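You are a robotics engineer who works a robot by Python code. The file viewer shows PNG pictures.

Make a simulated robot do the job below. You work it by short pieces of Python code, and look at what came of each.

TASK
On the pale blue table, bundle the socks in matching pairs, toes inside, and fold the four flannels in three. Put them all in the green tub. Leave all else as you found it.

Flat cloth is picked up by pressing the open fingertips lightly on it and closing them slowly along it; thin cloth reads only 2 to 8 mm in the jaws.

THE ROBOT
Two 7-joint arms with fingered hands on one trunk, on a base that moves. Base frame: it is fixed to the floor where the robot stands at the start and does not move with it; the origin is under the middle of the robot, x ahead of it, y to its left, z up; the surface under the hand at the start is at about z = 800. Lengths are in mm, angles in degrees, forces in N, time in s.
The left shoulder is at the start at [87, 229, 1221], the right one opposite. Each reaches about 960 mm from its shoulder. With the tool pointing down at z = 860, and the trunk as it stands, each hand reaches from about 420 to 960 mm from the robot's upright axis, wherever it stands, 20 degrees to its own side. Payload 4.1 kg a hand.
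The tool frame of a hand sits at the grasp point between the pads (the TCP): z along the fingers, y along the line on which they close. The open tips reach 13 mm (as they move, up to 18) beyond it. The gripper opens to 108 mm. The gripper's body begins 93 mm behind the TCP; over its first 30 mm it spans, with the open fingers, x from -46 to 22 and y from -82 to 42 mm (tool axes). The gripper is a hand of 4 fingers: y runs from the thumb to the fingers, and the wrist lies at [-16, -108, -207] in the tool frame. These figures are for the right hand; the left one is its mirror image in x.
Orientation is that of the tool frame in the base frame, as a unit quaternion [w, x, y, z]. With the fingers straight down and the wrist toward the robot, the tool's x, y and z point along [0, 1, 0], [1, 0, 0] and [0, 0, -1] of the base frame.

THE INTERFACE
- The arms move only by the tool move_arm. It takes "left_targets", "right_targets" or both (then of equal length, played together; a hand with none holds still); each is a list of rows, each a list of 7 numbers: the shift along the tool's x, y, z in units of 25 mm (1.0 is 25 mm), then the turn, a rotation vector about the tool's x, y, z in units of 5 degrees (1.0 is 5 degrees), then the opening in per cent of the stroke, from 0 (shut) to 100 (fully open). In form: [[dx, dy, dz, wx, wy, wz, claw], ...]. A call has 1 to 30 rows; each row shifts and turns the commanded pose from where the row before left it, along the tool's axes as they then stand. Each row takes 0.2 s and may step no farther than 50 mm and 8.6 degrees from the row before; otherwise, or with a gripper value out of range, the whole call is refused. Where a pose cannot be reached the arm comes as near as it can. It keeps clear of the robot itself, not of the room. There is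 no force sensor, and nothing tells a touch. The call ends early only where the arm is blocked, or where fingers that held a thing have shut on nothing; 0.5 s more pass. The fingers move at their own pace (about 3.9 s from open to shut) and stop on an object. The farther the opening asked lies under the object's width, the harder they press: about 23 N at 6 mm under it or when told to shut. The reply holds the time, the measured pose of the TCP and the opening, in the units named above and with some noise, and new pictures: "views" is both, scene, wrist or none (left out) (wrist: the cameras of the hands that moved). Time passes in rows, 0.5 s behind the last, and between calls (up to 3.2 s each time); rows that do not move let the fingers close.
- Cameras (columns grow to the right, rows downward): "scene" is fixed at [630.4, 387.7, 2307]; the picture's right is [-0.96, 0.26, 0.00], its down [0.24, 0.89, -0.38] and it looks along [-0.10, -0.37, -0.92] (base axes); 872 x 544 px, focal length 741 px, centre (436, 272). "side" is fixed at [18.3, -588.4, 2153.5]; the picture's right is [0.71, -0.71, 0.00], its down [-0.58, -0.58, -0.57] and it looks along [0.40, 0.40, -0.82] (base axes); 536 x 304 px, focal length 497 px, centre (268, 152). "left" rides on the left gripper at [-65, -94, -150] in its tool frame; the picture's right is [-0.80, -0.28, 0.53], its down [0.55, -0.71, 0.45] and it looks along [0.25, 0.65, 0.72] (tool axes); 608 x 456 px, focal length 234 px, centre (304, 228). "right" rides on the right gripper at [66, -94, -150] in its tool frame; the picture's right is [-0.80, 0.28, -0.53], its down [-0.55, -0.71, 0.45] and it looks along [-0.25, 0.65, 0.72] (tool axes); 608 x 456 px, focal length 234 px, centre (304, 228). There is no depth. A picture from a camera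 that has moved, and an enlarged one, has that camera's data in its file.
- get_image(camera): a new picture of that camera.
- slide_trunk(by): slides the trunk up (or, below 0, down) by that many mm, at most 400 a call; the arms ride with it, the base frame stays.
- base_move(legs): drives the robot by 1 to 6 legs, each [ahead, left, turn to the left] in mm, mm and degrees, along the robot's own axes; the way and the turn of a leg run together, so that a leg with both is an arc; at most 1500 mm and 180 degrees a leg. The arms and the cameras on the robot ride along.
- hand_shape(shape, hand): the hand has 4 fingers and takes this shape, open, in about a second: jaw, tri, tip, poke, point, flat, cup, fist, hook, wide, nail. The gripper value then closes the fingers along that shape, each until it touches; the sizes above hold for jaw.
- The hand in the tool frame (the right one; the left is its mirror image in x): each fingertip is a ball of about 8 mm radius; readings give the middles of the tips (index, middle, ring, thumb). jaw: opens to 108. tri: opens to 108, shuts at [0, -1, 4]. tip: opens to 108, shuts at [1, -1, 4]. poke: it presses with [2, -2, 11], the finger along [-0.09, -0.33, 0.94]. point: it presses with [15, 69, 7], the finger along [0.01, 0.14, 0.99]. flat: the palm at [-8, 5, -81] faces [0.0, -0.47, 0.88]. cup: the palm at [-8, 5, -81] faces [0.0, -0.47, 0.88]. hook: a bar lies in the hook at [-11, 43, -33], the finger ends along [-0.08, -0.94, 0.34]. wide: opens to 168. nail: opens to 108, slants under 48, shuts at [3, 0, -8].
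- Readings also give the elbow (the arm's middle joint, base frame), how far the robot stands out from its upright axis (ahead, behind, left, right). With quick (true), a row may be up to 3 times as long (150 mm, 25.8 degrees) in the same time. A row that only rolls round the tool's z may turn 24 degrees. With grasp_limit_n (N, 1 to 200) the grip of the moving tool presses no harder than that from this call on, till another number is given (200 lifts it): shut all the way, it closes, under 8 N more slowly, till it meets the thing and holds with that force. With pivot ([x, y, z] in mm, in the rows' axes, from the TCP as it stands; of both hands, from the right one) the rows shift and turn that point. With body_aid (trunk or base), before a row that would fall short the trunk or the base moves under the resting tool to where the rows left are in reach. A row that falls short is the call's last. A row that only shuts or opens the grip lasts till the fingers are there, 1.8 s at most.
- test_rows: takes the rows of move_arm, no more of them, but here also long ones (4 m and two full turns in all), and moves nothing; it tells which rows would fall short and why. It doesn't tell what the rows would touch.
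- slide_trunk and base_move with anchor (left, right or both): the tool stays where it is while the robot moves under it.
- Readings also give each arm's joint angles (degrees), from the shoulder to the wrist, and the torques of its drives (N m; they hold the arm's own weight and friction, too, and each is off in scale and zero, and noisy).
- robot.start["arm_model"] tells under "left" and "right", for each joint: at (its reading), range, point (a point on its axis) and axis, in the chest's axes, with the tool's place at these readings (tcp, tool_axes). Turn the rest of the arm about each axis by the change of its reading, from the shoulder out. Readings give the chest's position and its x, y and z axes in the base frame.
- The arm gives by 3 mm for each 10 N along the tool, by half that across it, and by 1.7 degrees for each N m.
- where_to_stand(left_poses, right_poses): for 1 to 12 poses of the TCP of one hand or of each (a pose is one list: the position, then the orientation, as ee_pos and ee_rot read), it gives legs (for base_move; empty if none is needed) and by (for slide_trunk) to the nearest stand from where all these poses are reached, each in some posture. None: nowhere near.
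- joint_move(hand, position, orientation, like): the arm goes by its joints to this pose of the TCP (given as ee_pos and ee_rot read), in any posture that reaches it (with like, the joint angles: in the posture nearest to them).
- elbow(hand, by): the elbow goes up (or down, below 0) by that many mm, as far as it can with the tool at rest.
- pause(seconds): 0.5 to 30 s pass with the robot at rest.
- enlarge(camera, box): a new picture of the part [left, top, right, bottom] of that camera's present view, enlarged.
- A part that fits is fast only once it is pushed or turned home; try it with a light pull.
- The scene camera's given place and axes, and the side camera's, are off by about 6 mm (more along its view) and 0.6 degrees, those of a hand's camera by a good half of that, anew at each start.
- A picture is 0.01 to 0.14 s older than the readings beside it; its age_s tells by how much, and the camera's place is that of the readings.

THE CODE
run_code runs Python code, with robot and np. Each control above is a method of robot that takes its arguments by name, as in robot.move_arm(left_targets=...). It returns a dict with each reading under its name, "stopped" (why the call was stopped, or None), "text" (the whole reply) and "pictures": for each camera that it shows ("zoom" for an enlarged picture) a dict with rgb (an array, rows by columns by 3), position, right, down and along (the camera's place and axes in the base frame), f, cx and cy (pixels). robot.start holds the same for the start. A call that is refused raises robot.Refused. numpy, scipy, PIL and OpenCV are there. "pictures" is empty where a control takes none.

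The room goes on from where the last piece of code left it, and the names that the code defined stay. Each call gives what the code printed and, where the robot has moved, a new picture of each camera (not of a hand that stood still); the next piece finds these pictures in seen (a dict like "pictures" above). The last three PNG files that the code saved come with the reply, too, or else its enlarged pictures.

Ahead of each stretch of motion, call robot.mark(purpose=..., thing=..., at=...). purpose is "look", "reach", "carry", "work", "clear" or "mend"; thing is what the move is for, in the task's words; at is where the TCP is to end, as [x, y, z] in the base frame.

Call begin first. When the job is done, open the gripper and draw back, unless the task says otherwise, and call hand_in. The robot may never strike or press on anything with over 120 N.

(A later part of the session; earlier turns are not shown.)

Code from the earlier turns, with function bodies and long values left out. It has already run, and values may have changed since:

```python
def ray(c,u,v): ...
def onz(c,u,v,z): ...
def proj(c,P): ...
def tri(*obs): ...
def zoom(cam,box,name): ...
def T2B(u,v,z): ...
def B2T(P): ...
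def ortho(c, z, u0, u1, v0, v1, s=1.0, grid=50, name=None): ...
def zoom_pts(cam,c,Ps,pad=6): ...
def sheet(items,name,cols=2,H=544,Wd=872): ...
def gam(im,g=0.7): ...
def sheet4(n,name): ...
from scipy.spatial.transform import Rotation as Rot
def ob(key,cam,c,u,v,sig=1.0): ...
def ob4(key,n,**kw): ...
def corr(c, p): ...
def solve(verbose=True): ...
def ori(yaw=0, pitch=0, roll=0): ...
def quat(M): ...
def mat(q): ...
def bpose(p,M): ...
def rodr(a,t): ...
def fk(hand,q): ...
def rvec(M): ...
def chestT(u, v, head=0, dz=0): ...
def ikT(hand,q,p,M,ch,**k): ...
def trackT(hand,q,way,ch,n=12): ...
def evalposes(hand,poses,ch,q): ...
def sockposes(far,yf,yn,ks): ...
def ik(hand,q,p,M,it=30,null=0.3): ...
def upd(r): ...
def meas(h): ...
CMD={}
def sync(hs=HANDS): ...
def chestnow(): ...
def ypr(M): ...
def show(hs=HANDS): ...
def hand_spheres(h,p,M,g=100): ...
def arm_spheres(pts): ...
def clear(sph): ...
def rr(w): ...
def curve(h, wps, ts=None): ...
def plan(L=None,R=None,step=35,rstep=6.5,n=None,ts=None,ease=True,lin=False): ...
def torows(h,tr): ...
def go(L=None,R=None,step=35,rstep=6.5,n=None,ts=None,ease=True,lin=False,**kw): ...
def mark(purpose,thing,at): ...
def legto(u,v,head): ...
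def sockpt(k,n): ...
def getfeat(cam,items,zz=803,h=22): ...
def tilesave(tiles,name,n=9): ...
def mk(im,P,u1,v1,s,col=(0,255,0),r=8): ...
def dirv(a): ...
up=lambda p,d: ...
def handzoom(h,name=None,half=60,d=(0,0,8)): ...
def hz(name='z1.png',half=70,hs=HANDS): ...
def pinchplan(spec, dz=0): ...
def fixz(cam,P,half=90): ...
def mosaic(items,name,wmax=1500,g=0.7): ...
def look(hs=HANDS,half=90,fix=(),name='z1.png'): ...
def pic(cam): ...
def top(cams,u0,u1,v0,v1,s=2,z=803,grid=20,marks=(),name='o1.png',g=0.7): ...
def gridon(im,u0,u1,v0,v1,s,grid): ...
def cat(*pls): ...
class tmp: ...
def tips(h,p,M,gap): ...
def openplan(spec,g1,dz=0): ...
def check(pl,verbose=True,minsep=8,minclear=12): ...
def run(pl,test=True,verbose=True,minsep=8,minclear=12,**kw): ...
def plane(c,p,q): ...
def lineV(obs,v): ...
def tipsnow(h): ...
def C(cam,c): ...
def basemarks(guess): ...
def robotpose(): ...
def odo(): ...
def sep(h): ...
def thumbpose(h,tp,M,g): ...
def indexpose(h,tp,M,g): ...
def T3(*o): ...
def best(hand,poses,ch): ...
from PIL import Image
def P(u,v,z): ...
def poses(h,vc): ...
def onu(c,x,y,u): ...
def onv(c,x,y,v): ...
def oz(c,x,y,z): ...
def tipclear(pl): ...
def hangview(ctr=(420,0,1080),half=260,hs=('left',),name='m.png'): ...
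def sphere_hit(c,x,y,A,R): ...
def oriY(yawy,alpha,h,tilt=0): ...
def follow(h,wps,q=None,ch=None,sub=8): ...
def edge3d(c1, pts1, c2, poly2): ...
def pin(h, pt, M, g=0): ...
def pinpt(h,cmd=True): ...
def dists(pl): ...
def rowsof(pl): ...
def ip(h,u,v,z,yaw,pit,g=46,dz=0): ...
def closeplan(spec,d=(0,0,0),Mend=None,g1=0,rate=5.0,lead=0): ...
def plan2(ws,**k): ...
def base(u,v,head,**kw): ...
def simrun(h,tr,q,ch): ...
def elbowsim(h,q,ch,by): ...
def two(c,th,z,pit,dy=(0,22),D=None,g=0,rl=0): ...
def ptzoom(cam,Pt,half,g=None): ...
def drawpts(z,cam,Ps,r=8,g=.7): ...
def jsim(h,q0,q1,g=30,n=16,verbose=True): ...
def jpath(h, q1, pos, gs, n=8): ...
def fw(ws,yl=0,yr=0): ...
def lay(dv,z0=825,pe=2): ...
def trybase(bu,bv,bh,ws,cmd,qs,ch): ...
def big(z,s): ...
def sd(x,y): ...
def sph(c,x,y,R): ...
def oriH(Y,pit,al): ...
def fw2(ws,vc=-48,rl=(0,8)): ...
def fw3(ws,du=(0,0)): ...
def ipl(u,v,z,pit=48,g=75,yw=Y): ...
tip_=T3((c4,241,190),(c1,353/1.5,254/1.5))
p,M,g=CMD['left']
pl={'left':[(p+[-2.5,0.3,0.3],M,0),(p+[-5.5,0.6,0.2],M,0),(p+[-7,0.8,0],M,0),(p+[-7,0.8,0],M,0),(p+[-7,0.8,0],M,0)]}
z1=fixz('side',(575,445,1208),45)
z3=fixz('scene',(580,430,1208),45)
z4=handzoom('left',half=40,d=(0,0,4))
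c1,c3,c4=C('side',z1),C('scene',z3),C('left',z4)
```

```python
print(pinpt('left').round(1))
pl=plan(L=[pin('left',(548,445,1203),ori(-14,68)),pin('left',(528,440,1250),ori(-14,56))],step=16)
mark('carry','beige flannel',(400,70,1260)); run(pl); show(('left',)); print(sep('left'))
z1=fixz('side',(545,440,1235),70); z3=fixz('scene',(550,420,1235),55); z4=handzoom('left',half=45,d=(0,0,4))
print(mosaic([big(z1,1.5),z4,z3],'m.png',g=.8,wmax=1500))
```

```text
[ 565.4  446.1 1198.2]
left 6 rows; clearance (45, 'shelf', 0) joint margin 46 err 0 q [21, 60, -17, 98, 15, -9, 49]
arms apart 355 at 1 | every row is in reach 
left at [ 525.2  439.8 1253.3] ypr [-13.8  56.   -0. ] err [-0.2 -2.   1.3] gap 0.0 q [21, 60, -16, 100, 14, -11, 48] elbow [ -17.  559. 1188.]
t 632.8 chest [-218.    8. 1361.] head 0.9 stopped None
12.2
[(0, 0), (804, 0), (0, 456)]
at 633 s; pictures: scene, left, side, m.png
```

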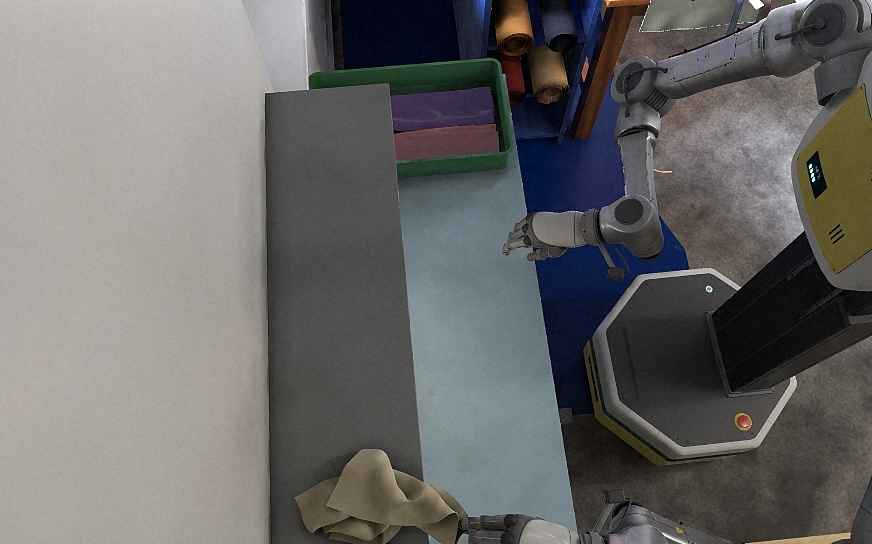

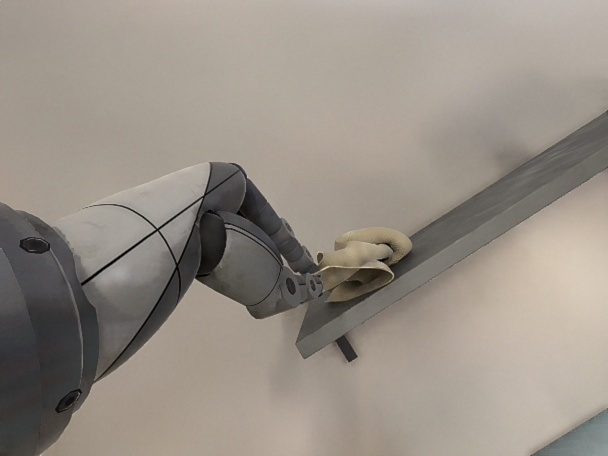

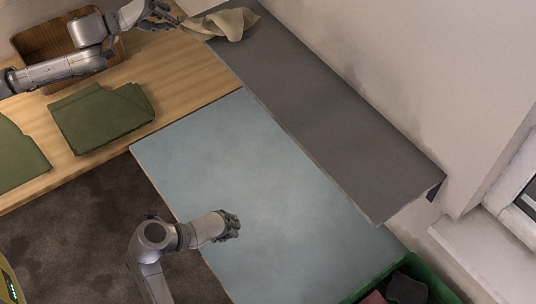

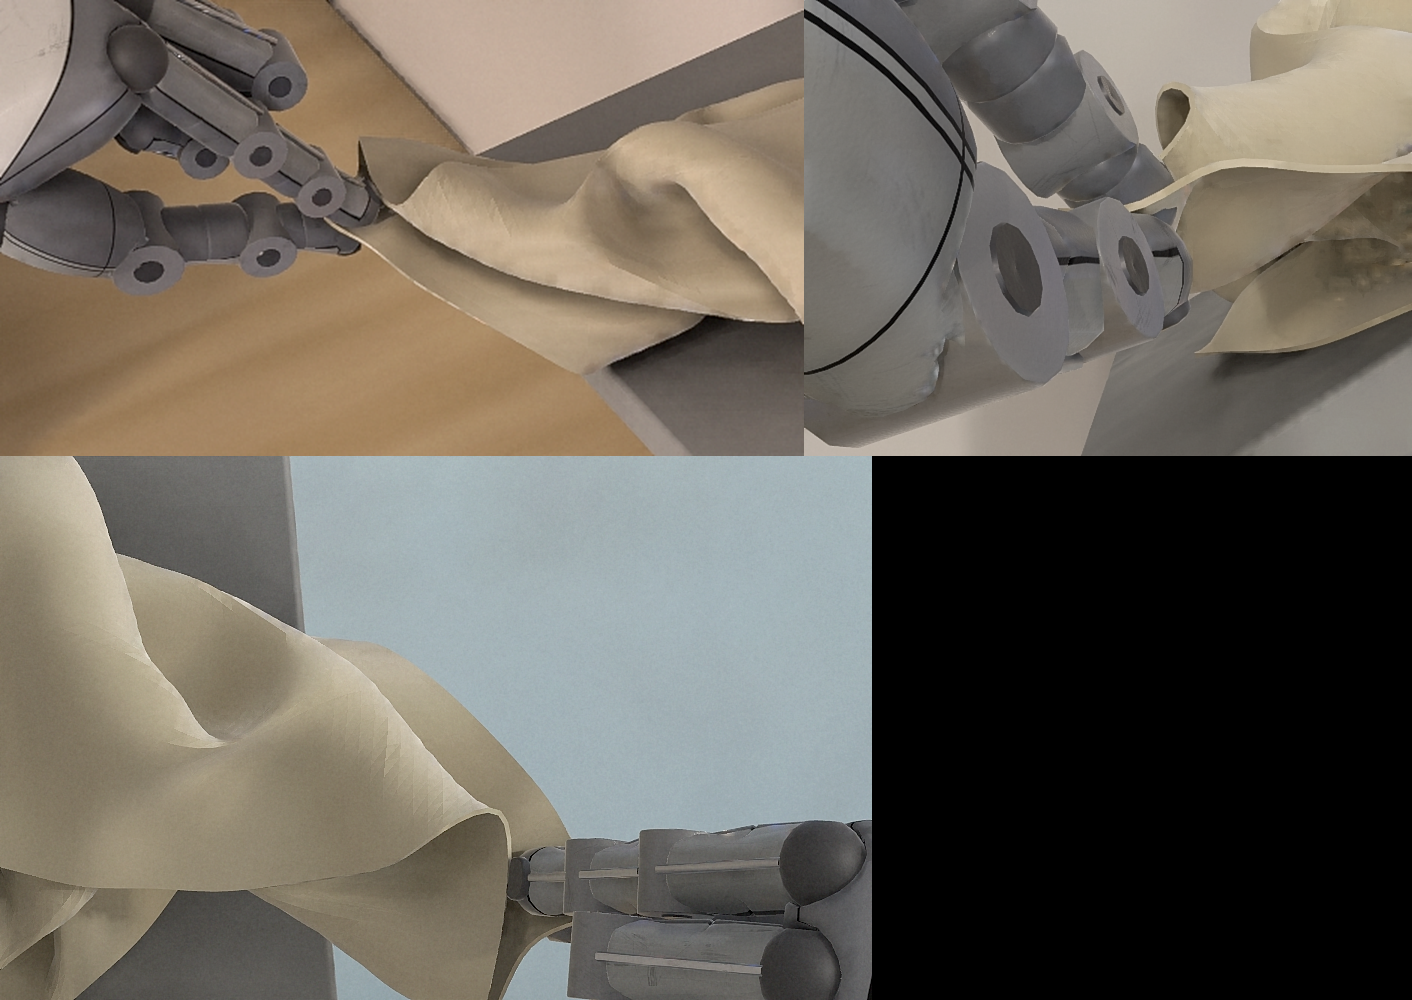

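```python
WL=[pin('left',(515,415,1380),ori(-12,42)),pin('left',(485,335,1490),ori(-12,30)),pin('left',(440,200,1440),ori(-12,18)),pin('left',(410,90,1262),ori(-12,2))]
WR=[pin('right',(362,-90,1000),ori(-9,20,14),32),pin('right',(372,-130,1015),ori(-8,12,34),30),pin('right',(380,-150,1028),ori(-6,4,52),30),pin('right',(385,-150,1030),oriY(-5,60,'right'),30)]
follow('left',[w[:2] for w in WL])
pl=plan(L=WL,R=WR,step=28); run(pl); robot.pause(seconds=1.0); show(); print(sep('left'))
cs=hangview(ctr=(410,90,1060),half=230,hs=('left','right'))
```

```text
[ 513.  417. 1383.] margin 36 err 0 q [45, 83, -35, 108, 42, -29, 51] elbow [  -4.  598. 1371.] wrist [ 302.  478. 1464.] 115 shelf
[ 484.  336. 1493.] margin 32 err 0 q [75, 81, -42, 110, 66, -58, 43] elbow [  50.  566. 1449.] wrist [ 294.  393. 1618.] 233 shelf
[ 439.  201. 1443.] margin 24 err 0 q [86, 71, -52, 120, 65, -75, 60] elbow [ 112.  518. 1467.] wrist [ 279.  252. 1607.] 298 wall
[ 410.   91. 1265.] margin 20 err 0 q [85, 56, -70, 123, 60, -78, 76] elbow [ 182.  451. 1431.] wrist [ 301.  131. 1469.] 159 shelf
left 25 rows; clearance (111, 'shelf', 0) joint margin 21 err 0 q [82, 55, -66, 123, 59, -81, 75]
right 25 rows; clearance (164, 'tubN', 24) joint margin 21 err 0 q [18, 55, -44, 115, 33, -20, 91]
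arms apart 317 at 24 | every row is in reach 
left at [ 410.1   88.8 1266.4] ypr [-11.7   2.2  -0.1] err [-0.  -2.3  0.9] gap 0.0 q [79, 52, -62, 123, 58, -85, 74] elbow [ 196.  440. 1391.]
right at [ 385.1 -155.6 1032.1] ypr [-4.4  1.2 59.9] err [ 0.4 -2.4  0.7] gap 31.6 q [19, 58, -47, 114, 27, -16, 98] elbow [  -9. -540. 1162.]
t 639.1 chest [-218.    5. 1362.] head 0.9 stopped None
12.7
[(0, 0), (872, 0), (0, 544), (608, 544)]
at 640 s; pictures: scene, right, left, side, m.png
```

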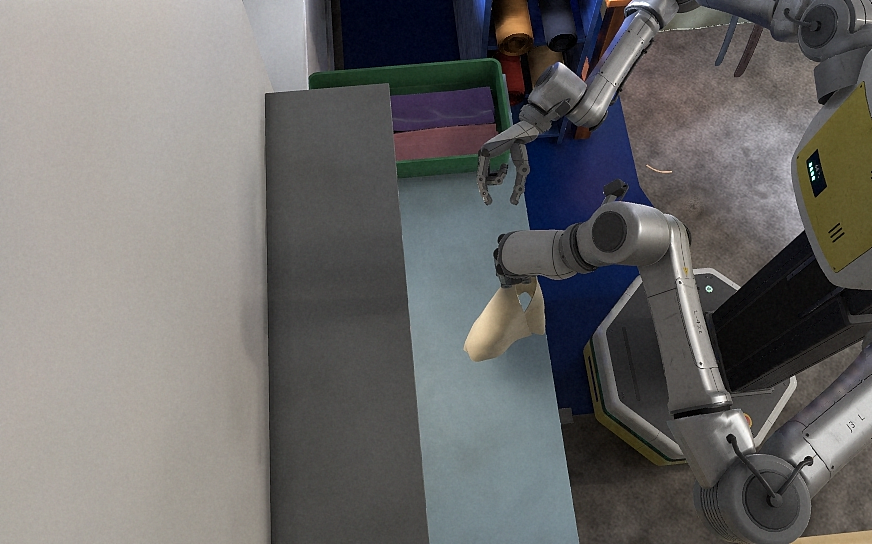

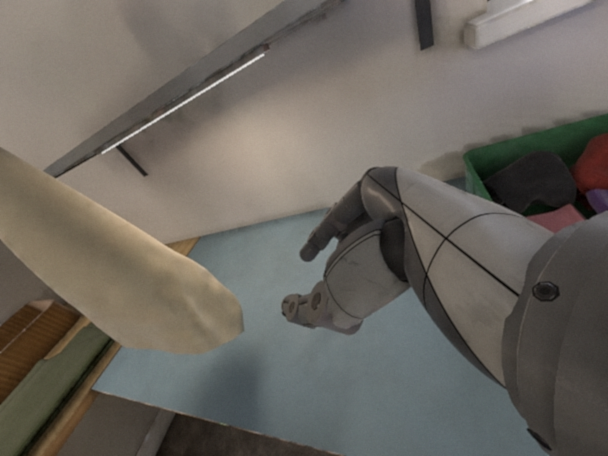

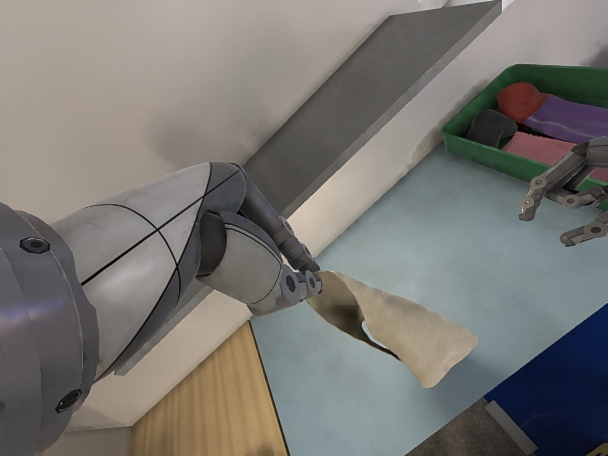

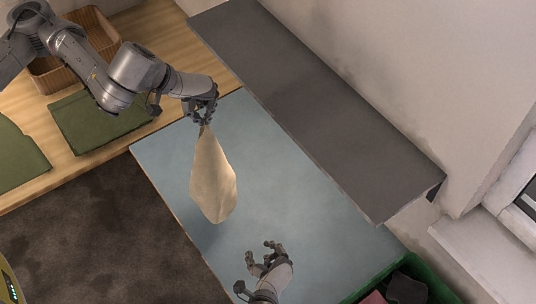

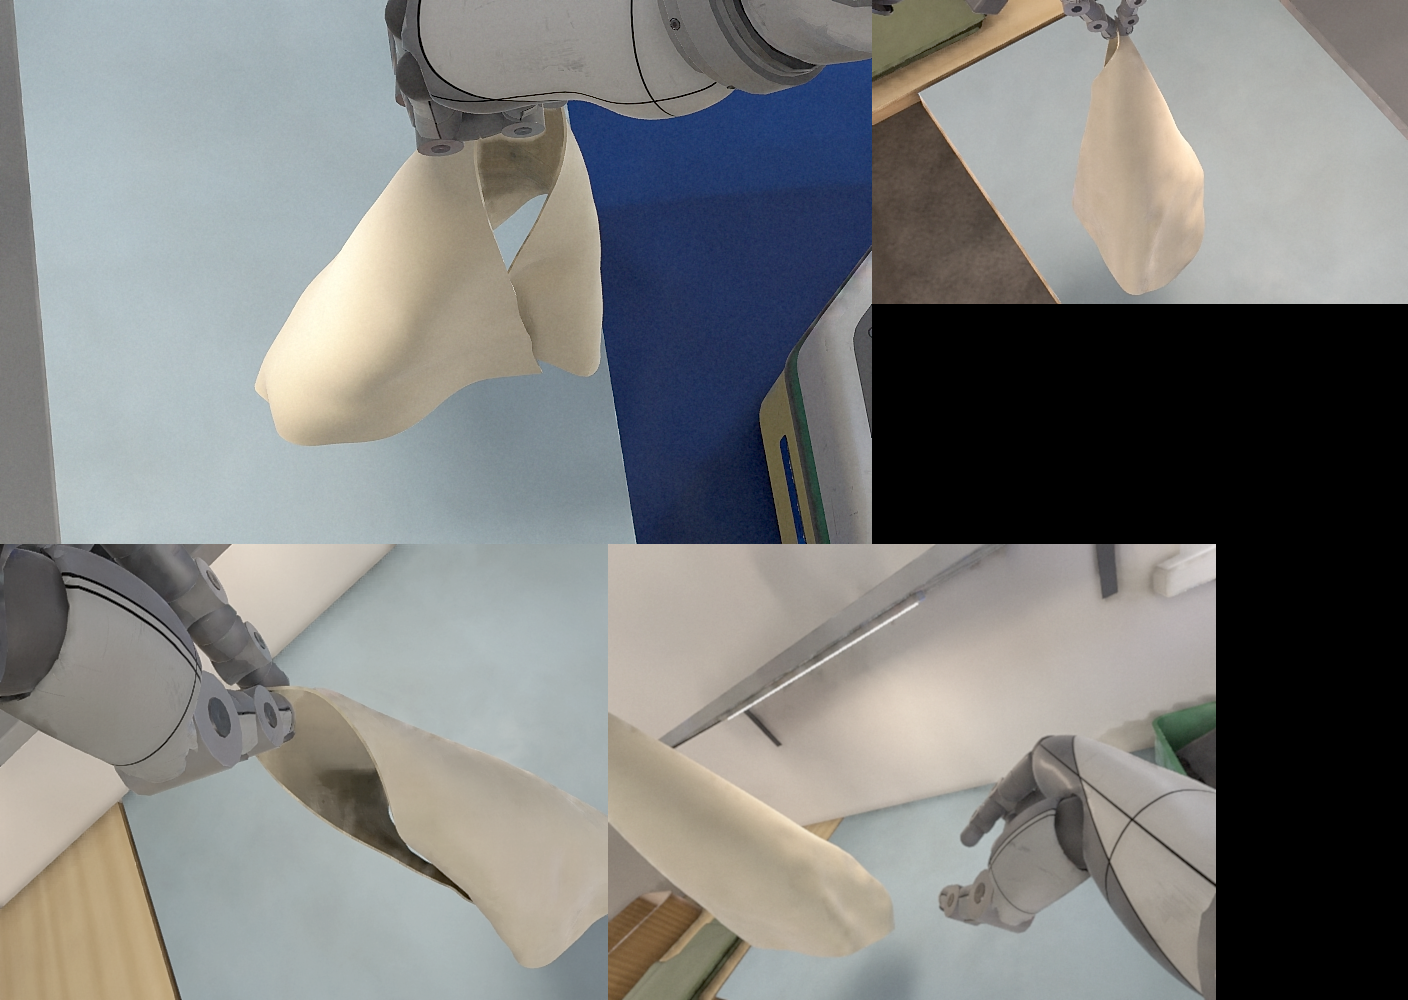

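```python
WL=[pin('left',(405,88,1258),ori(-80,-20,4)),pin('left',(398,85,1252),ori(-155,-46,8))]
follow('left',[w[:2] for w in WL])
pl=plan(L=WL,step=26,rstep=7.8); mark('work','beige flannel',pl['left'][-1][0]); run(pl); robot.pause(seconds=1.0); show(); print(sep('left'))
cs=hangview(ctr=(400,85,1060),half=230,hs=('left','right'))
```

```text
[ 406.   87. 1261.] margin 23 err 0 q [90, 48, -67, 101, 100, -79, -10] elbow [ 208.  398. 1449.] wrist [ 402.  117. 1493.] 156 shelf
[ 396.   83. 1255.] margin 28 err 0 q [98, 49, -77, 116, 94, -82, -73] elbow [ 204.  386. 1488.] wrist [ 324.   64. 1476.] 169 shelf
left 22 rows; clearance (156, 'shelf', 5) joint margin 22 err 0 q [94, 48, -73, 116, 92, -86, -73]
arms apart 264 at 17 | every row is in reach 
left at [ 395.4   80.6 1255. ] ypr [-160.6  -46.4    3.7] err [-0.5 -2.7  0.5] gap 0.0 q [89, 44, -66, 115, 90, -93, -72] elbow [ 224.  380. 1431.]
right at [ 385.2 -155.6 1032. ] ypr [-4.5  1.  59.8] err [ 0.5 -2.4  0.6] gap 31.6 q [19, 58, -47, 114, 27, -16, 98] elbow [  -9. -540. 1161.]
t 645.5 chest [-217.    5. 1361.] head 0.9 stopped None
11.6
[(0, 0), (872, 0), (0, 544), (608, 544)]
at 647 s; pictures: scene, left, side, m.png
```

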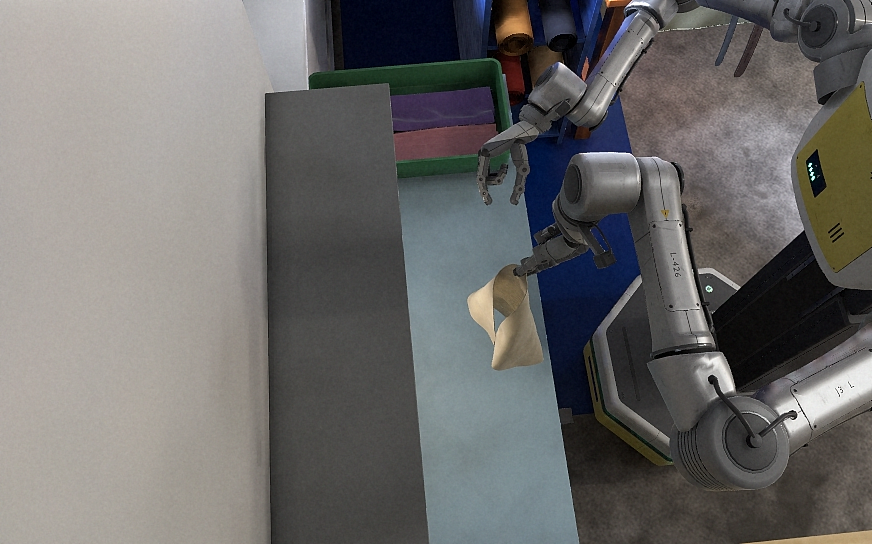

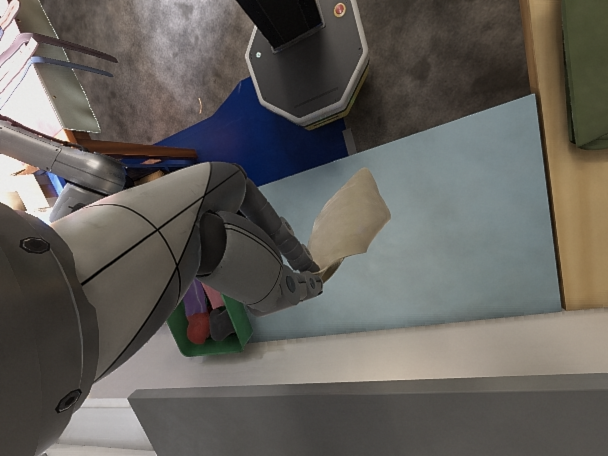

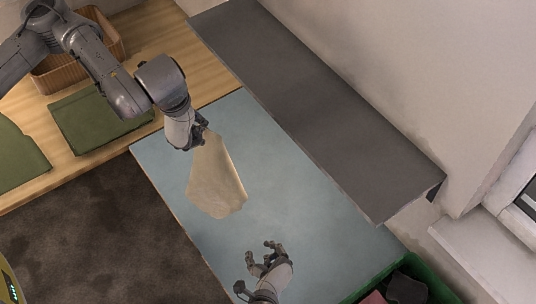

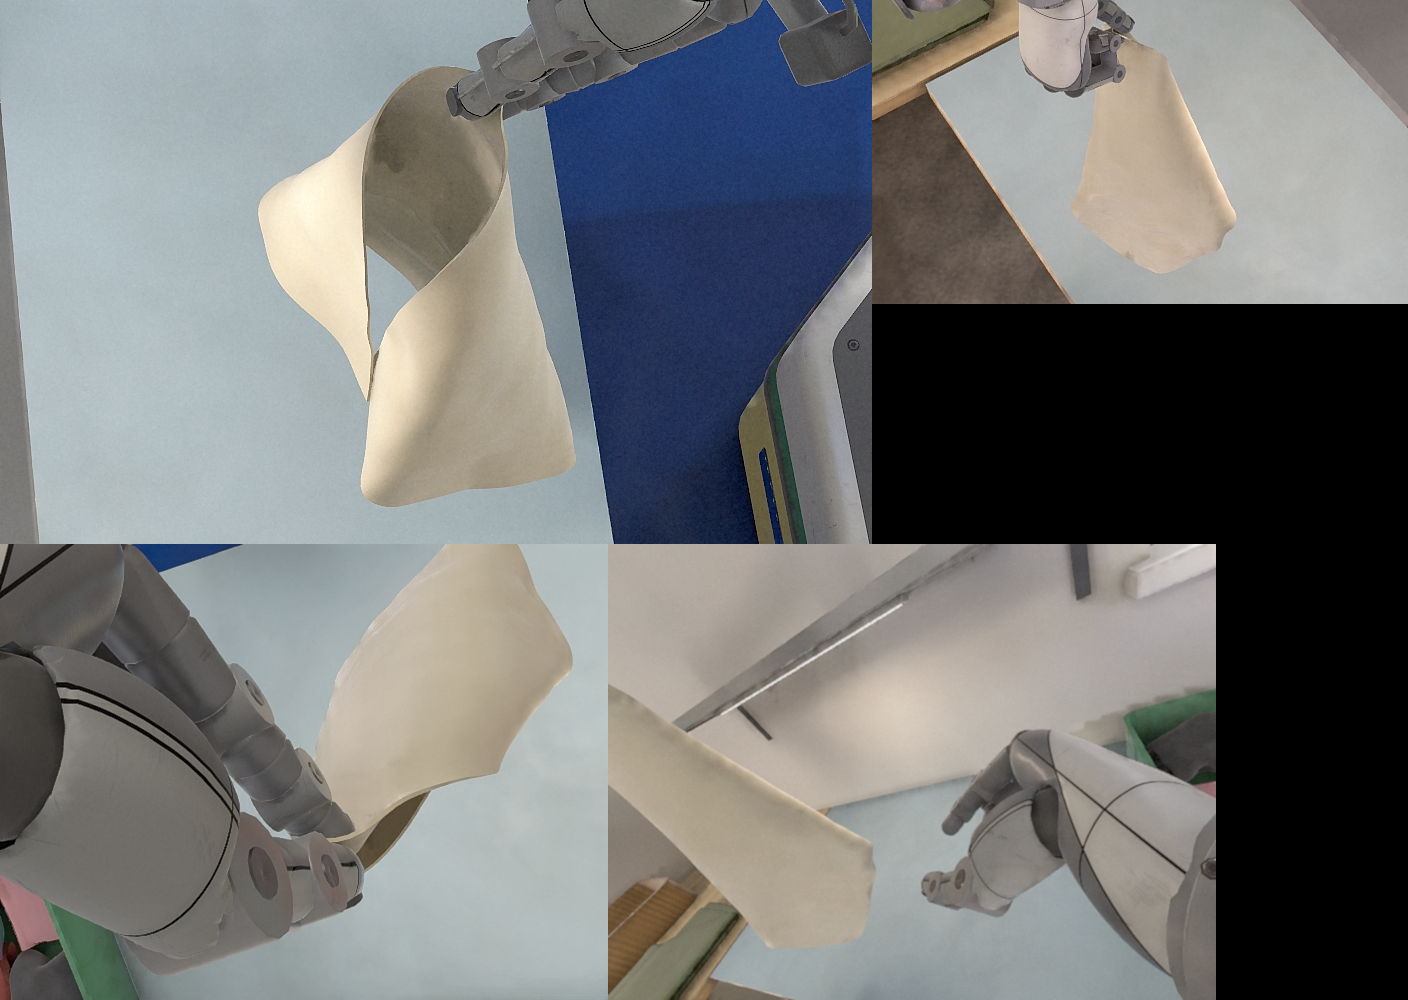

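```python
import inspect
show()
```

```text
left at [ 395.4   80.6 1255. ] ypr [-160.6  -46.4    3.7] err [-0.5 -2.7  0.5] gap 0.0 q [89, 44, -66, 115, 90, -93, -72] elbow [ 224.  380. 1431.]
right at [ 385.2 -155.6 1032. ] ypr [-4.5  1.  59.8] err [ 0.5 -2.4  0.6] gap 31.6 q [19, 58, -47, 114, 27, -16, 98] elbow [  -9. -540. 1161.]
t 645.5 chest [-217.    5. 1361.] head 0.9 stopped None
at 647 s; pictures: none, as the robot has not moved
```

```python
cs=hangview(ctr=(400,85,1060),half=260,hs=('left','right'))
Image.fromarray(pic('scene')['rgb']).save('s.png')
Image.fromarray(gam(pic('right')['rgb'])).resize((1216,912)).save('r.png')
```

```text
[(0, 0), (872, 0), (0, 544), (608, 544)]
at 649 s; pictures: m.png, s.png, r.png
```

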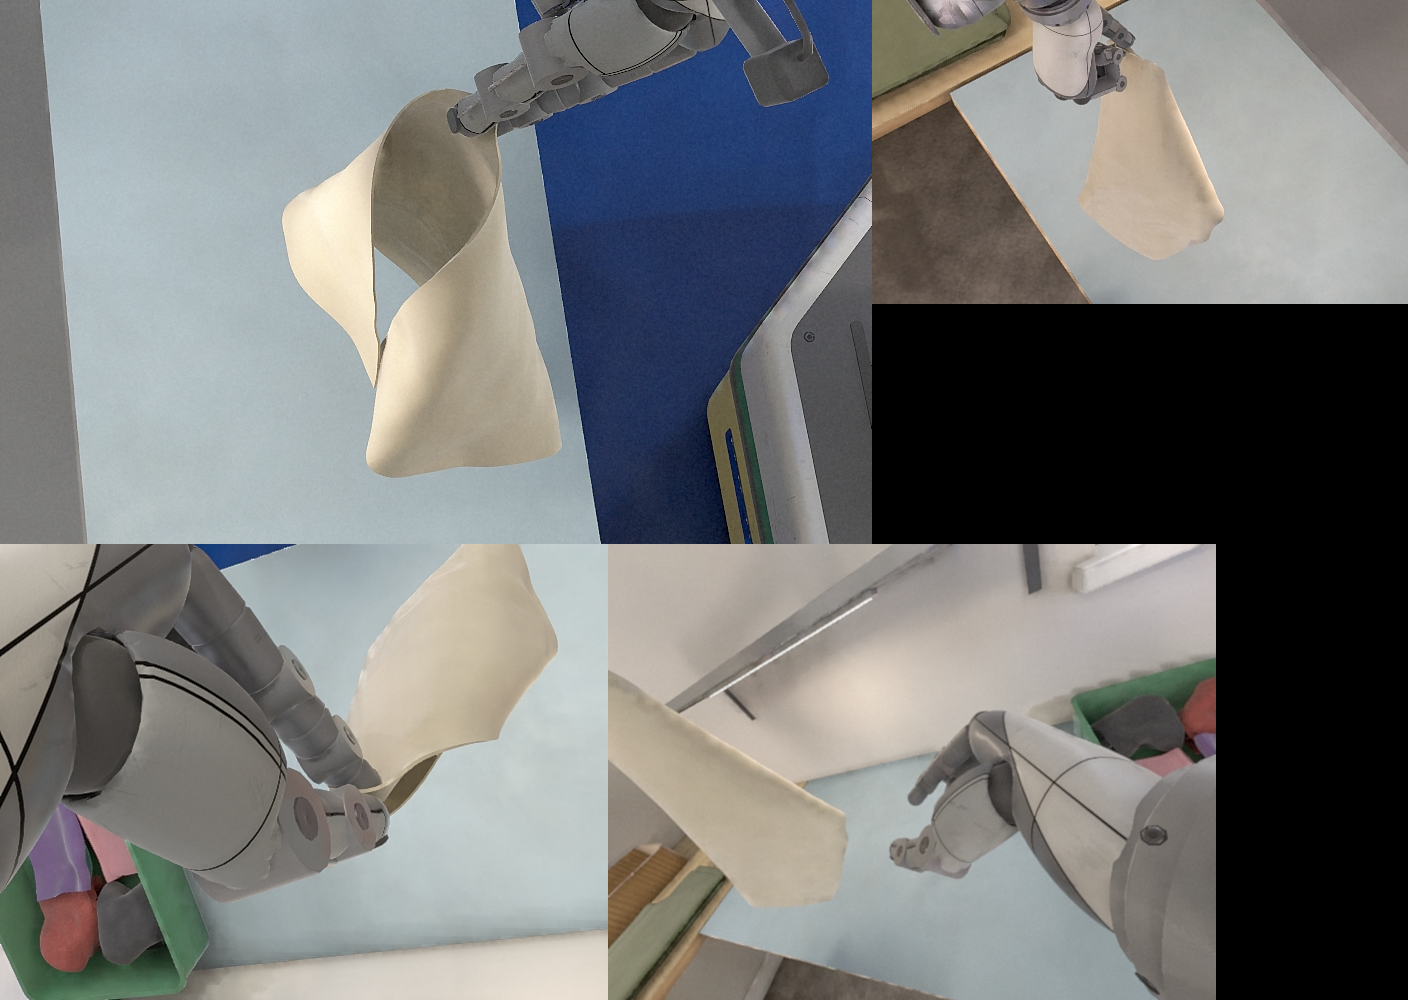

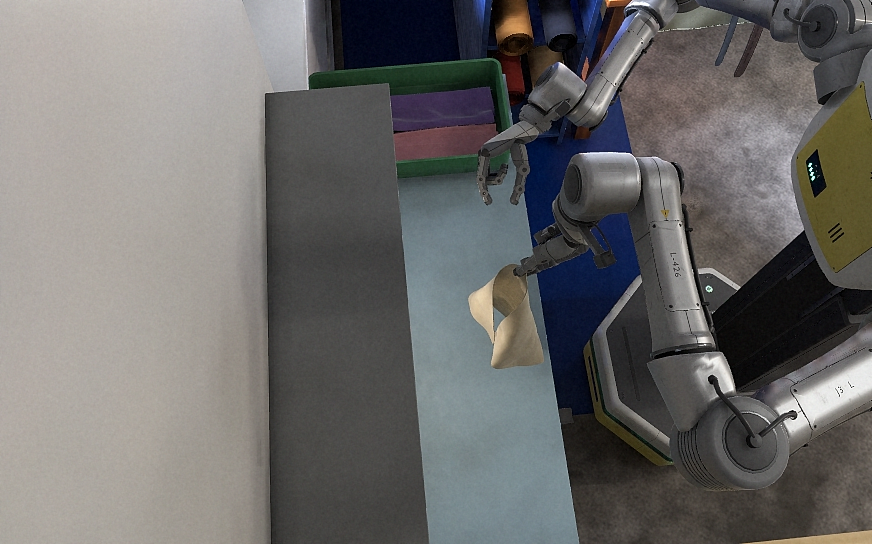

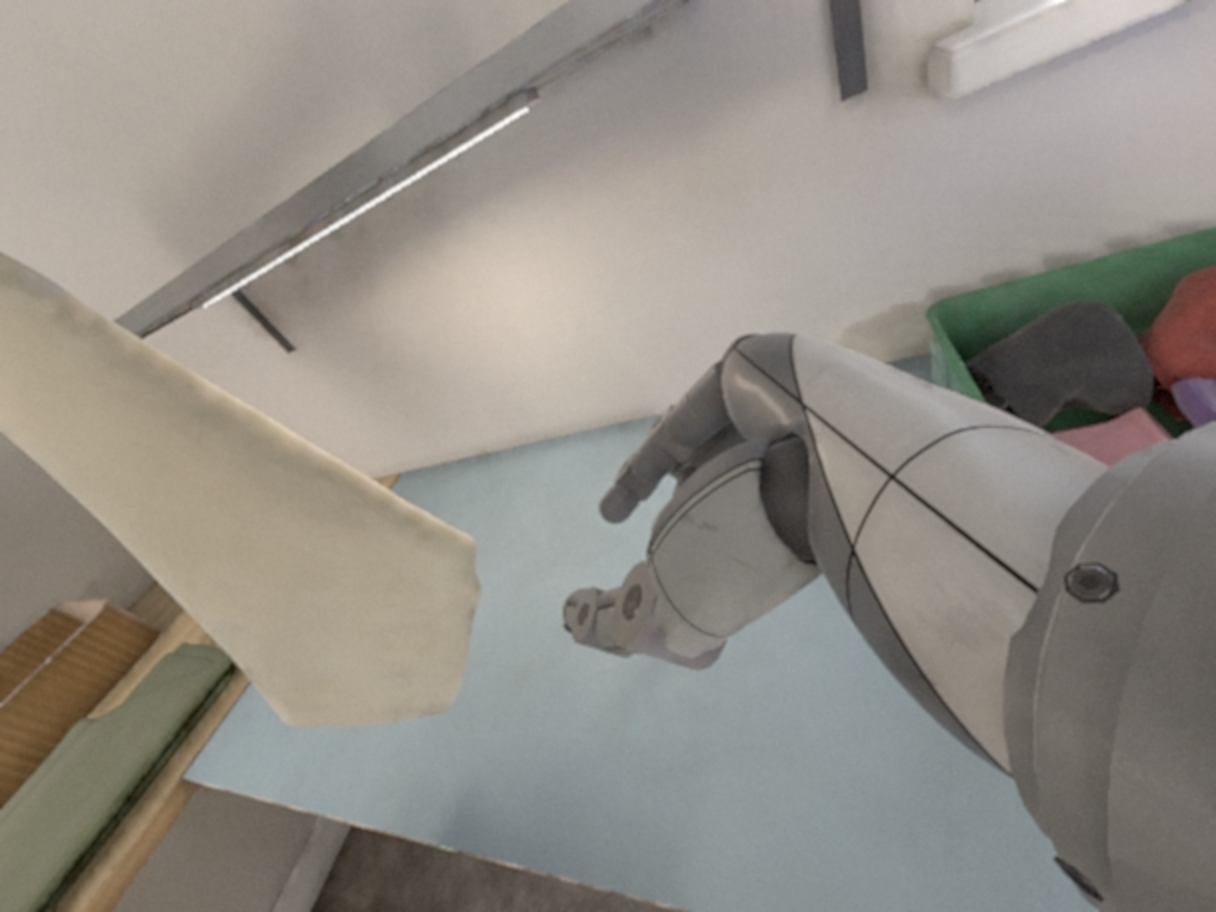

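```python
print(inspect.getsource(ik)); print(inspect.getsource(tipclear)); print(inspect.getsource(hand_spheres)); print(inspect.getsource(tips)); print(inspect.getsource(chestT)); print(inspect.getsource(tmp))
def hs(yaw,phi,roll=0,pit=0): return Rot.from_euler('y',-phi,degrees=True).as_matrix()@ori(yaw,pit,roll)
print(hs(90,45).round(2))
q=follow('left',[pin('left',(398,85,1252),ori(y,p,0))[:2] for y,p in[(-120,-30),(-80,-10),(-40,10),(0,20),(30,20),(60,10),(90,0)]])
```

```text
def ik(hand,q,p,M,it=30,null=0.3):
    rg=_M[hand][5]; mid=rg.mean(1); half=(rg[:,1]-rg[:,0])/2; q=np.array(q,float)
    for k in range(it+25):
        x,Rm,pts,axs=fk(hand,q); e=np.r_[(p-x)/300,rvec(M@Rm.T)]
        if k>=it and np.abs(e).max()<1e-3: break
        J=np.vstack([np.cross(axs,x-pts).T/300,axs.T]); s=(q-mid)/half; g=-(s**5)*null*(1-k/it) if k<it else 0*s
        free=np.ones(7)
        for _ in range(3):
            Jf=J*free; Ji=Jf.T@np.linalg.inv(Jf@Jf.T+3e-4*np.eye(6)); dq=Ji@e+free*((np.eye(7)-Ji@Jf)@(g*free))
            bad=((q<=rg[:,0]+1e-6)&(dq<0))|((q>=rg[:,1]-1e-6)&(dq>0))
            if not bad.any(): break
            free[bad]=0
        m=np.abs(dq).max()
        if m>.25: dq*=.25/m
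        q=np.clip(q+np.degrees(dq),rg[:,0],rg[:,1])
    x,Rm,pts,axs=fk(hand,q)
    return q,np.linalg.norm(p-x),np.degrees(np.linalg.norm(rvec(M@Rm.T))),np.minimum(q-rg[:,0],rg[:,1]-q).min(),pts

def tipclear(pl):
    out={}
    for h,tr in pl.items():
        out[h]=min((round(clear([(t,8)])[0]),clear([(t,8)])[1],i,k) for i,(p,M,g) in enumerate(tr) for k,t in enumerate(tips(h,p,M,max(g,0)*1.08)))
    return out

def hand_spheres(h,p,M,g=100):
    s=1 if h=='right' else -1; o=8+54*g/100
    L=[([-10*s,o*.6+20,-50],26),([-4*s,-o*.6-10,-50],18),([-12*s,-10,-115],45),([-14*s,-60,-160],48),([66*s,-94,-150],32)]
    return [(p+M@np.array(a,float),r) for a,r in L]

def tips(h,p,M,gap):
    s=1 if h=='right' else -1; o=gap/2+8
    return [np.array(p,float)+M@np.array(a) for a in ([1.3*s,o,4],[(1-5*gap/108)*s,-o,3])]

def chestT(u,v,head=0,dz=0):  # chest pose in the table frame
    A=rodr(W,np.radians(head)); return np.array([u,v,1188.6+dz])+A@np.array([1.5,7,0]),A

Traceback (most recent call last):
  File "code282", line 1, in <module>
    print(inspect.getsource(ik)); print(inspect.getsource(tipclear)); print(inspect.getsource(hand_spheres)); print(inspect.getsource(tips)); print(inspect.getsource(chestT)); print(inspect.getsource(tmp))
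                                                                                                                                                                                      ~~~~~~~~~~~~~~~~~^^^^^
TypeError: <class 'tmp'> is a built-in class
at 649 s; pictures: none, as the robot has not moved
```

```python
z=robot.enlarge(camera='scene',box=[455,285,565,375])['pictures']['zoom']; Image.fromarray(z['rgb']).resize((z['rgb'].shape[1]*2,z['rgb'].shape[0]*2)).save('z1.png'); print(z['rgb'].shape)
```

```text
(544, 872, 3)
at 649 s; pictures: z1.png
```

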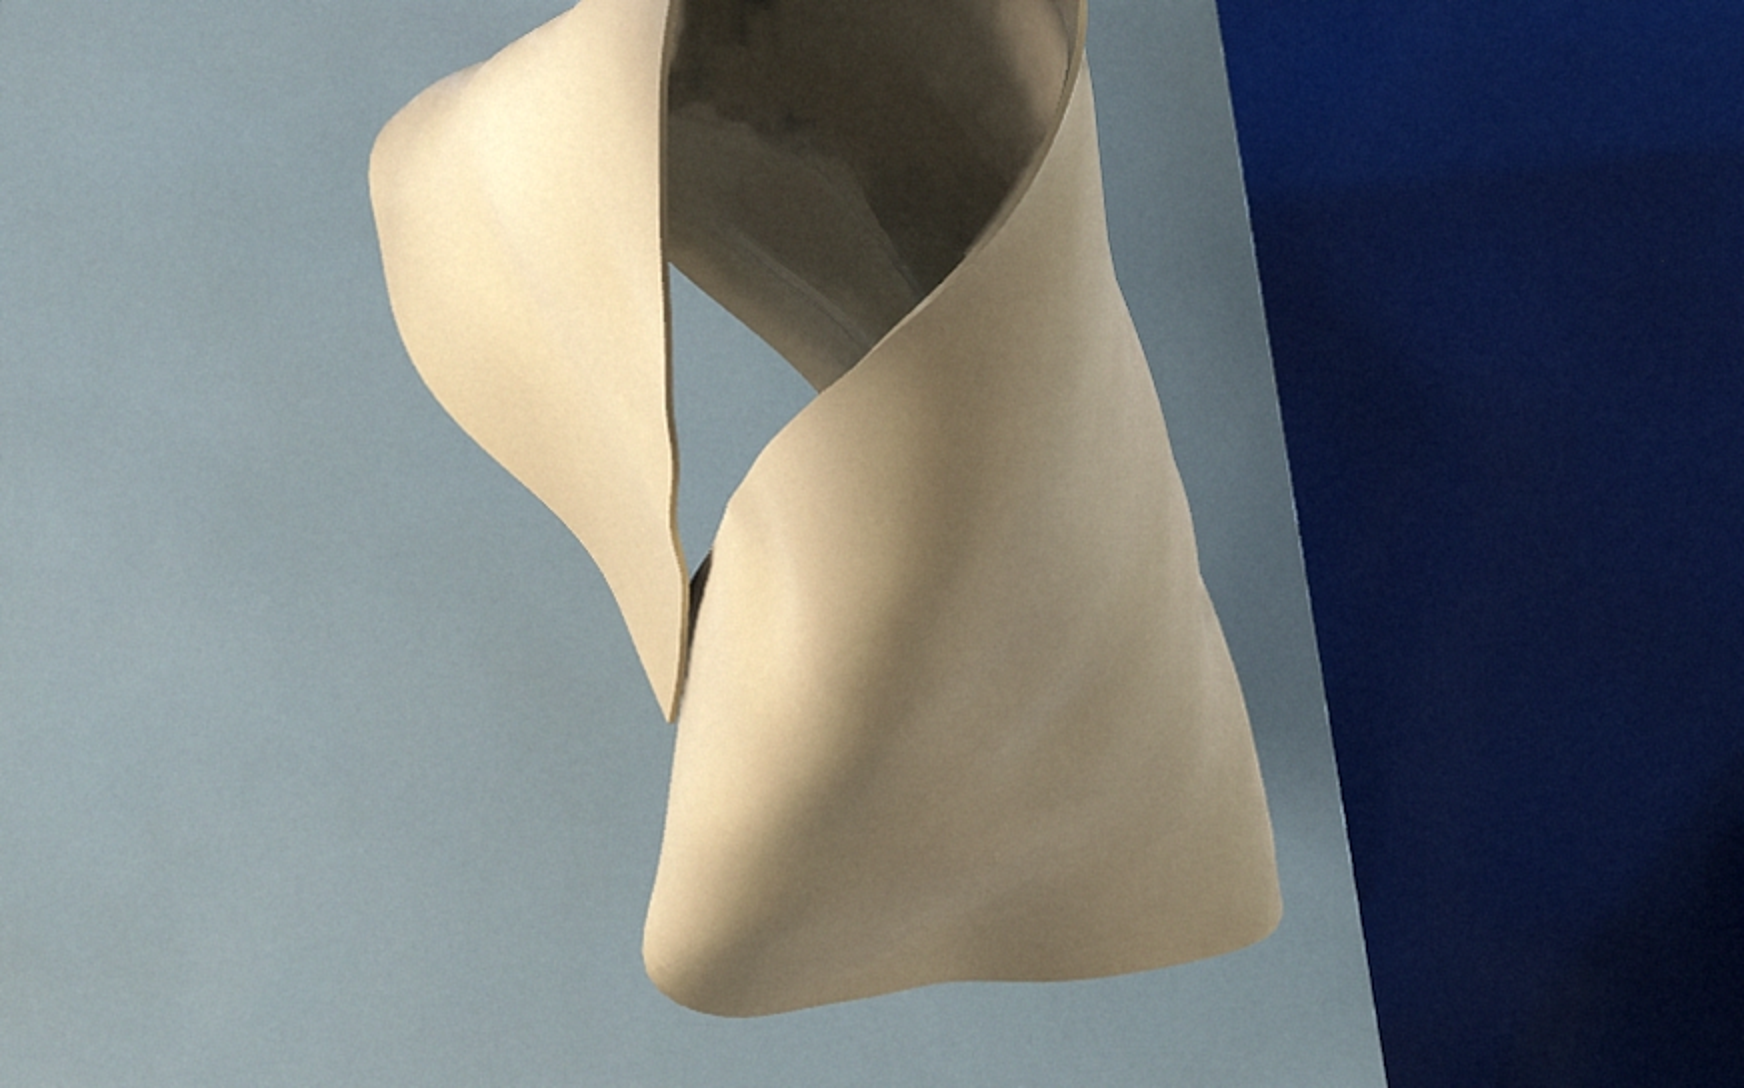

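```python
def hs(yaw,phi,roll=0,pit=0): return Rot.from_euler('y',-phi,degrees=True).as_matrix()@ori(yaw,pit,roll)
print(hs(90,45).round(2))
q=follow('left',[pin('left',(398,85,1252),ori(y,p,0))[:2] for y,p in[(-120,-30),(-80,-10),(-40,10),(0,20),(30,20),(60,10),(90,0)]])
q0=q.copy()
ch=chestnow()
def scan(h,pts,M,q,ch):
    out=[]
    for pt in pts:
        p=pin(h,pt,M)[0]; q,e1,e2,m,P=ikT(h,q,p,M,ch,it=40,null=.3); out.append((round(m),round(max(e1,e2)),round(clear(hand_spheres(h,p,M,0)+arm_spheres(P))[0])))
    return out,q.round().astype(int).tolist()
for vL in (81,200):
  for yaw in (75,90,105,120,135):
    for phi in (20,40,60):
        print(vL,yaw,phi,*scan('left',[(290,vL,1100),(300,vL,922),(530,vL,847),(420,vL,826)],hs(yaw,phi),q0,ch))
```

```text
[[-0.71  0.    0.71]
 [ 0.    1.    0.  ]
 [-0.71  0.   -0.71]]
[ 398.   83. 1255.] margin 25 err 0 q [99, 43, -76, 97, 110, -85, -48] elbow [ 218.  353. 1487.] wrist [ 407.   66. 1488.] 188 shelf
[ 399.   85. 1255.] margin 32 err 0 q [91, 54, -71, 103, 108, -67, -13] elbow [ 190.  426. 1461.] wrist [ 403.  157. 1478.] 166 shelf
[ 398.   86. 1255.] margin 18 err 0 q [80, 64, -71, 126, 61, -52, 51] elbow [ 144.  496. 1420.] wrist [ 300.  190. 1440.] 166 shelf
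[ 397.   86. 1255.] margin 11 err 0 q [80, 53, -76, 133, 31, -92, 98] elbow [ 190.  441. 1391.] wrist [ 224.  102. 1413.] 171 shelf
[ 396.   85. 1255.] margin 7 err 0 q [100, 43, -92, 127, 53, -108, 131] elbow [ 220.  347. 1486.] wrist [ 239.   13. 1413.] 183 shelf
[ 397.   85. 1255.] margin 8 err 0 q [119, 34, -106, 111, 90, -98, 151] elbow [ 197.  261. 1583.] wrist [ 312.  -30. 1441.] 187 shelf
[ 397.   85. 1256.] margin 11 err 0 q [125, 29, -114, 95, 118, -92, 161] elbow [ 183.  217. 1608.] wrist [ 381.  -23. 1462.] 188 shelf
81 75 20 [(0, 14, 279), (0, 71, 147), (22, 0, 71), (20, 0, 50)] [29, -1, -49, 64, -22, -95, 133]
81 75 40 [(0, 56, 303), (0, 103, 139), (15, 0, 60), (17, 0, 39)] [18, -6, -39, 61, -54, -79, 144]
81 75 60 [(0, 99, 303), (0, 223, 127), (0, 14, 45), (1, 0, 24)] [14, -8, -35, 50, -79, -71, 171]
81 90 20 [(0, 3, 256), (0, 75, 145), (12, 0, 68), (15, 0, 47)] [32, -4, -44, 60, -18, -100, 143]
81 90 40 [(0, 44, 309), (0, 107, 136), (7, 0, 56), (11, 0, 35)] [18, -12, -29, 59, -54, -80, 150]
81 90 60 [(0, 89, 297), (0, 223, 122), (0, 74, 39), (0, 78, 18)] [53, -23, -147, 2, 73, -74, 172]
81 105 20 [(0, 5, 238), (0, 81, 144), (6, 5, 66), (13, 0, 45)] [34, -10, -33, 53, -20, -101, 150]
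81 105 40 [(0, 32, 297), (0, 101, 133), (0, 17, 52), (0, 66, 31)] [57, -21, -147, 2, 96, -73, 172]
81 105 60 [(0, 83, 293), (0, 131, 118), (0, 293, 34), (0, 233, 13)] [140, -23, -147, 99, 164, -29, 172]
81 120 20 [(0, 11, 225), (0, 67, 143), (0, 22, 65), (2, 0, 44)] [37, -21, -4, 44, -39, -97, 152]
81 120 40 [(0, 37, 288), (0, 93, 131), (0, 17, 49), (0, 68, 28)] [61, -18, -147, 2, 112, -72, 172]
81 120 60 [(0, 69, 289), (0, 118, 115), (0, 291, 30), (0, 225, 9)] [138, -23, -147, 102, 164, -20, 172]
81 135 20 [(0, 27, 218), (0, 34, 143), (0, 33, 64), (0, 0, 43)] [43, -23, 9, 40, -39, -97, 162]
81 135 40 [(0, 35, 283), (0, 57, 130), (0, 22, 47), (0, 72, 26)] [64, -15, -147, 2, 128, -71, 172]
81 135 60 [(0, 60, 287), (0, 77, 113), (0, 62, 27), (0, 117, 6)] [62, -13, -147, 2, 125, -56, 172]
200 75 20 [(0, 53, 279), (0, 68, 147), (30, 0, 71), (25, 0, 50)] [21, 8, -39, 75, -26, -90, 123]
200 75 40 [(0, 102, 303), (0, 165, 139), (21, 0, 60), (25, 0, 39)] [11, 2, -30, 72, -53, -70, 136]
200 75 60 [(0, 116, 303), (0, 264, 127), (1, 0, 45), (5, 0, 24)] [7, 1, -27, 62, -79, -60, 167]
200 90 20 [(0, 55, 256), (0, 65, 145), (0, 9, 68), (0, 44, 47)] [85, 7, -147, 66, 98, -56, 172]
200 90 40 [(0, 92, 309), (0, 166, 136), (16, 0, 56), (17, 0, 35)] [12, -6, -19, 71, -54, -72, 139]
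200 90 60 [(0, 107, 297), (0, 192, 122), (0, 0, 39), (4, 0, 18)] [7, -5, -20, 65, -75, -59, 168]
200 105 20 [(0, 52, 238), (0, 60, 144), (0, 5, 66), (0, 42, 45)] [85, 6, -147, 59, 113, -57, 172]
200 105 40 [(0, 88, 297), (0, 163, 133), (0, 343, 52), (0, 282, 31)] [140, -23, -147, 106, 164, -30, 172]
200 105 60 [(0, 105, 293), (0, 186, 118), (0, 354, 34), (0, 292, 13)] [146, -23, -147, 112, 164, -22, 172]
200 120 20 [(0, 46, 225), (0, 54, 137), (0, 1, 65), (0, 40, 44)] [83, 5, -147, 51, 126, -60, 172]
200 120 40 [(0, 98, 288), (0, 159, 131), (0, 343, 49), (0, 276, 28)] [140, -23, -147, 111, 164, -21, 172]
200 120 60 [(0, 115, 289), (0, 180, 115), (0, 352, 30), (0, 287, 9)] [144, -23, -147, 111, 164, -20, 172]
200 135 20 [(0, 40, 218), (0, 47, 129), (0, 2, 64), (2, 0, 43)] [39, -21, 26, 52, -53, -93, 144]
200 135 40 [(0, 101, 283), (0, 78, 130), (0, 33, 47), (0, 91, 26)] [61, -7, -147, 2, 126, -68, 172]
200 135 60 [(0, 126, 287), (0, 101, 113), (0, 76, 27), (0, 138, 6)] [58, -4, -147, 2, 125, -51, 172]
at 649 s; pictures: none, as the robot has not moved
```

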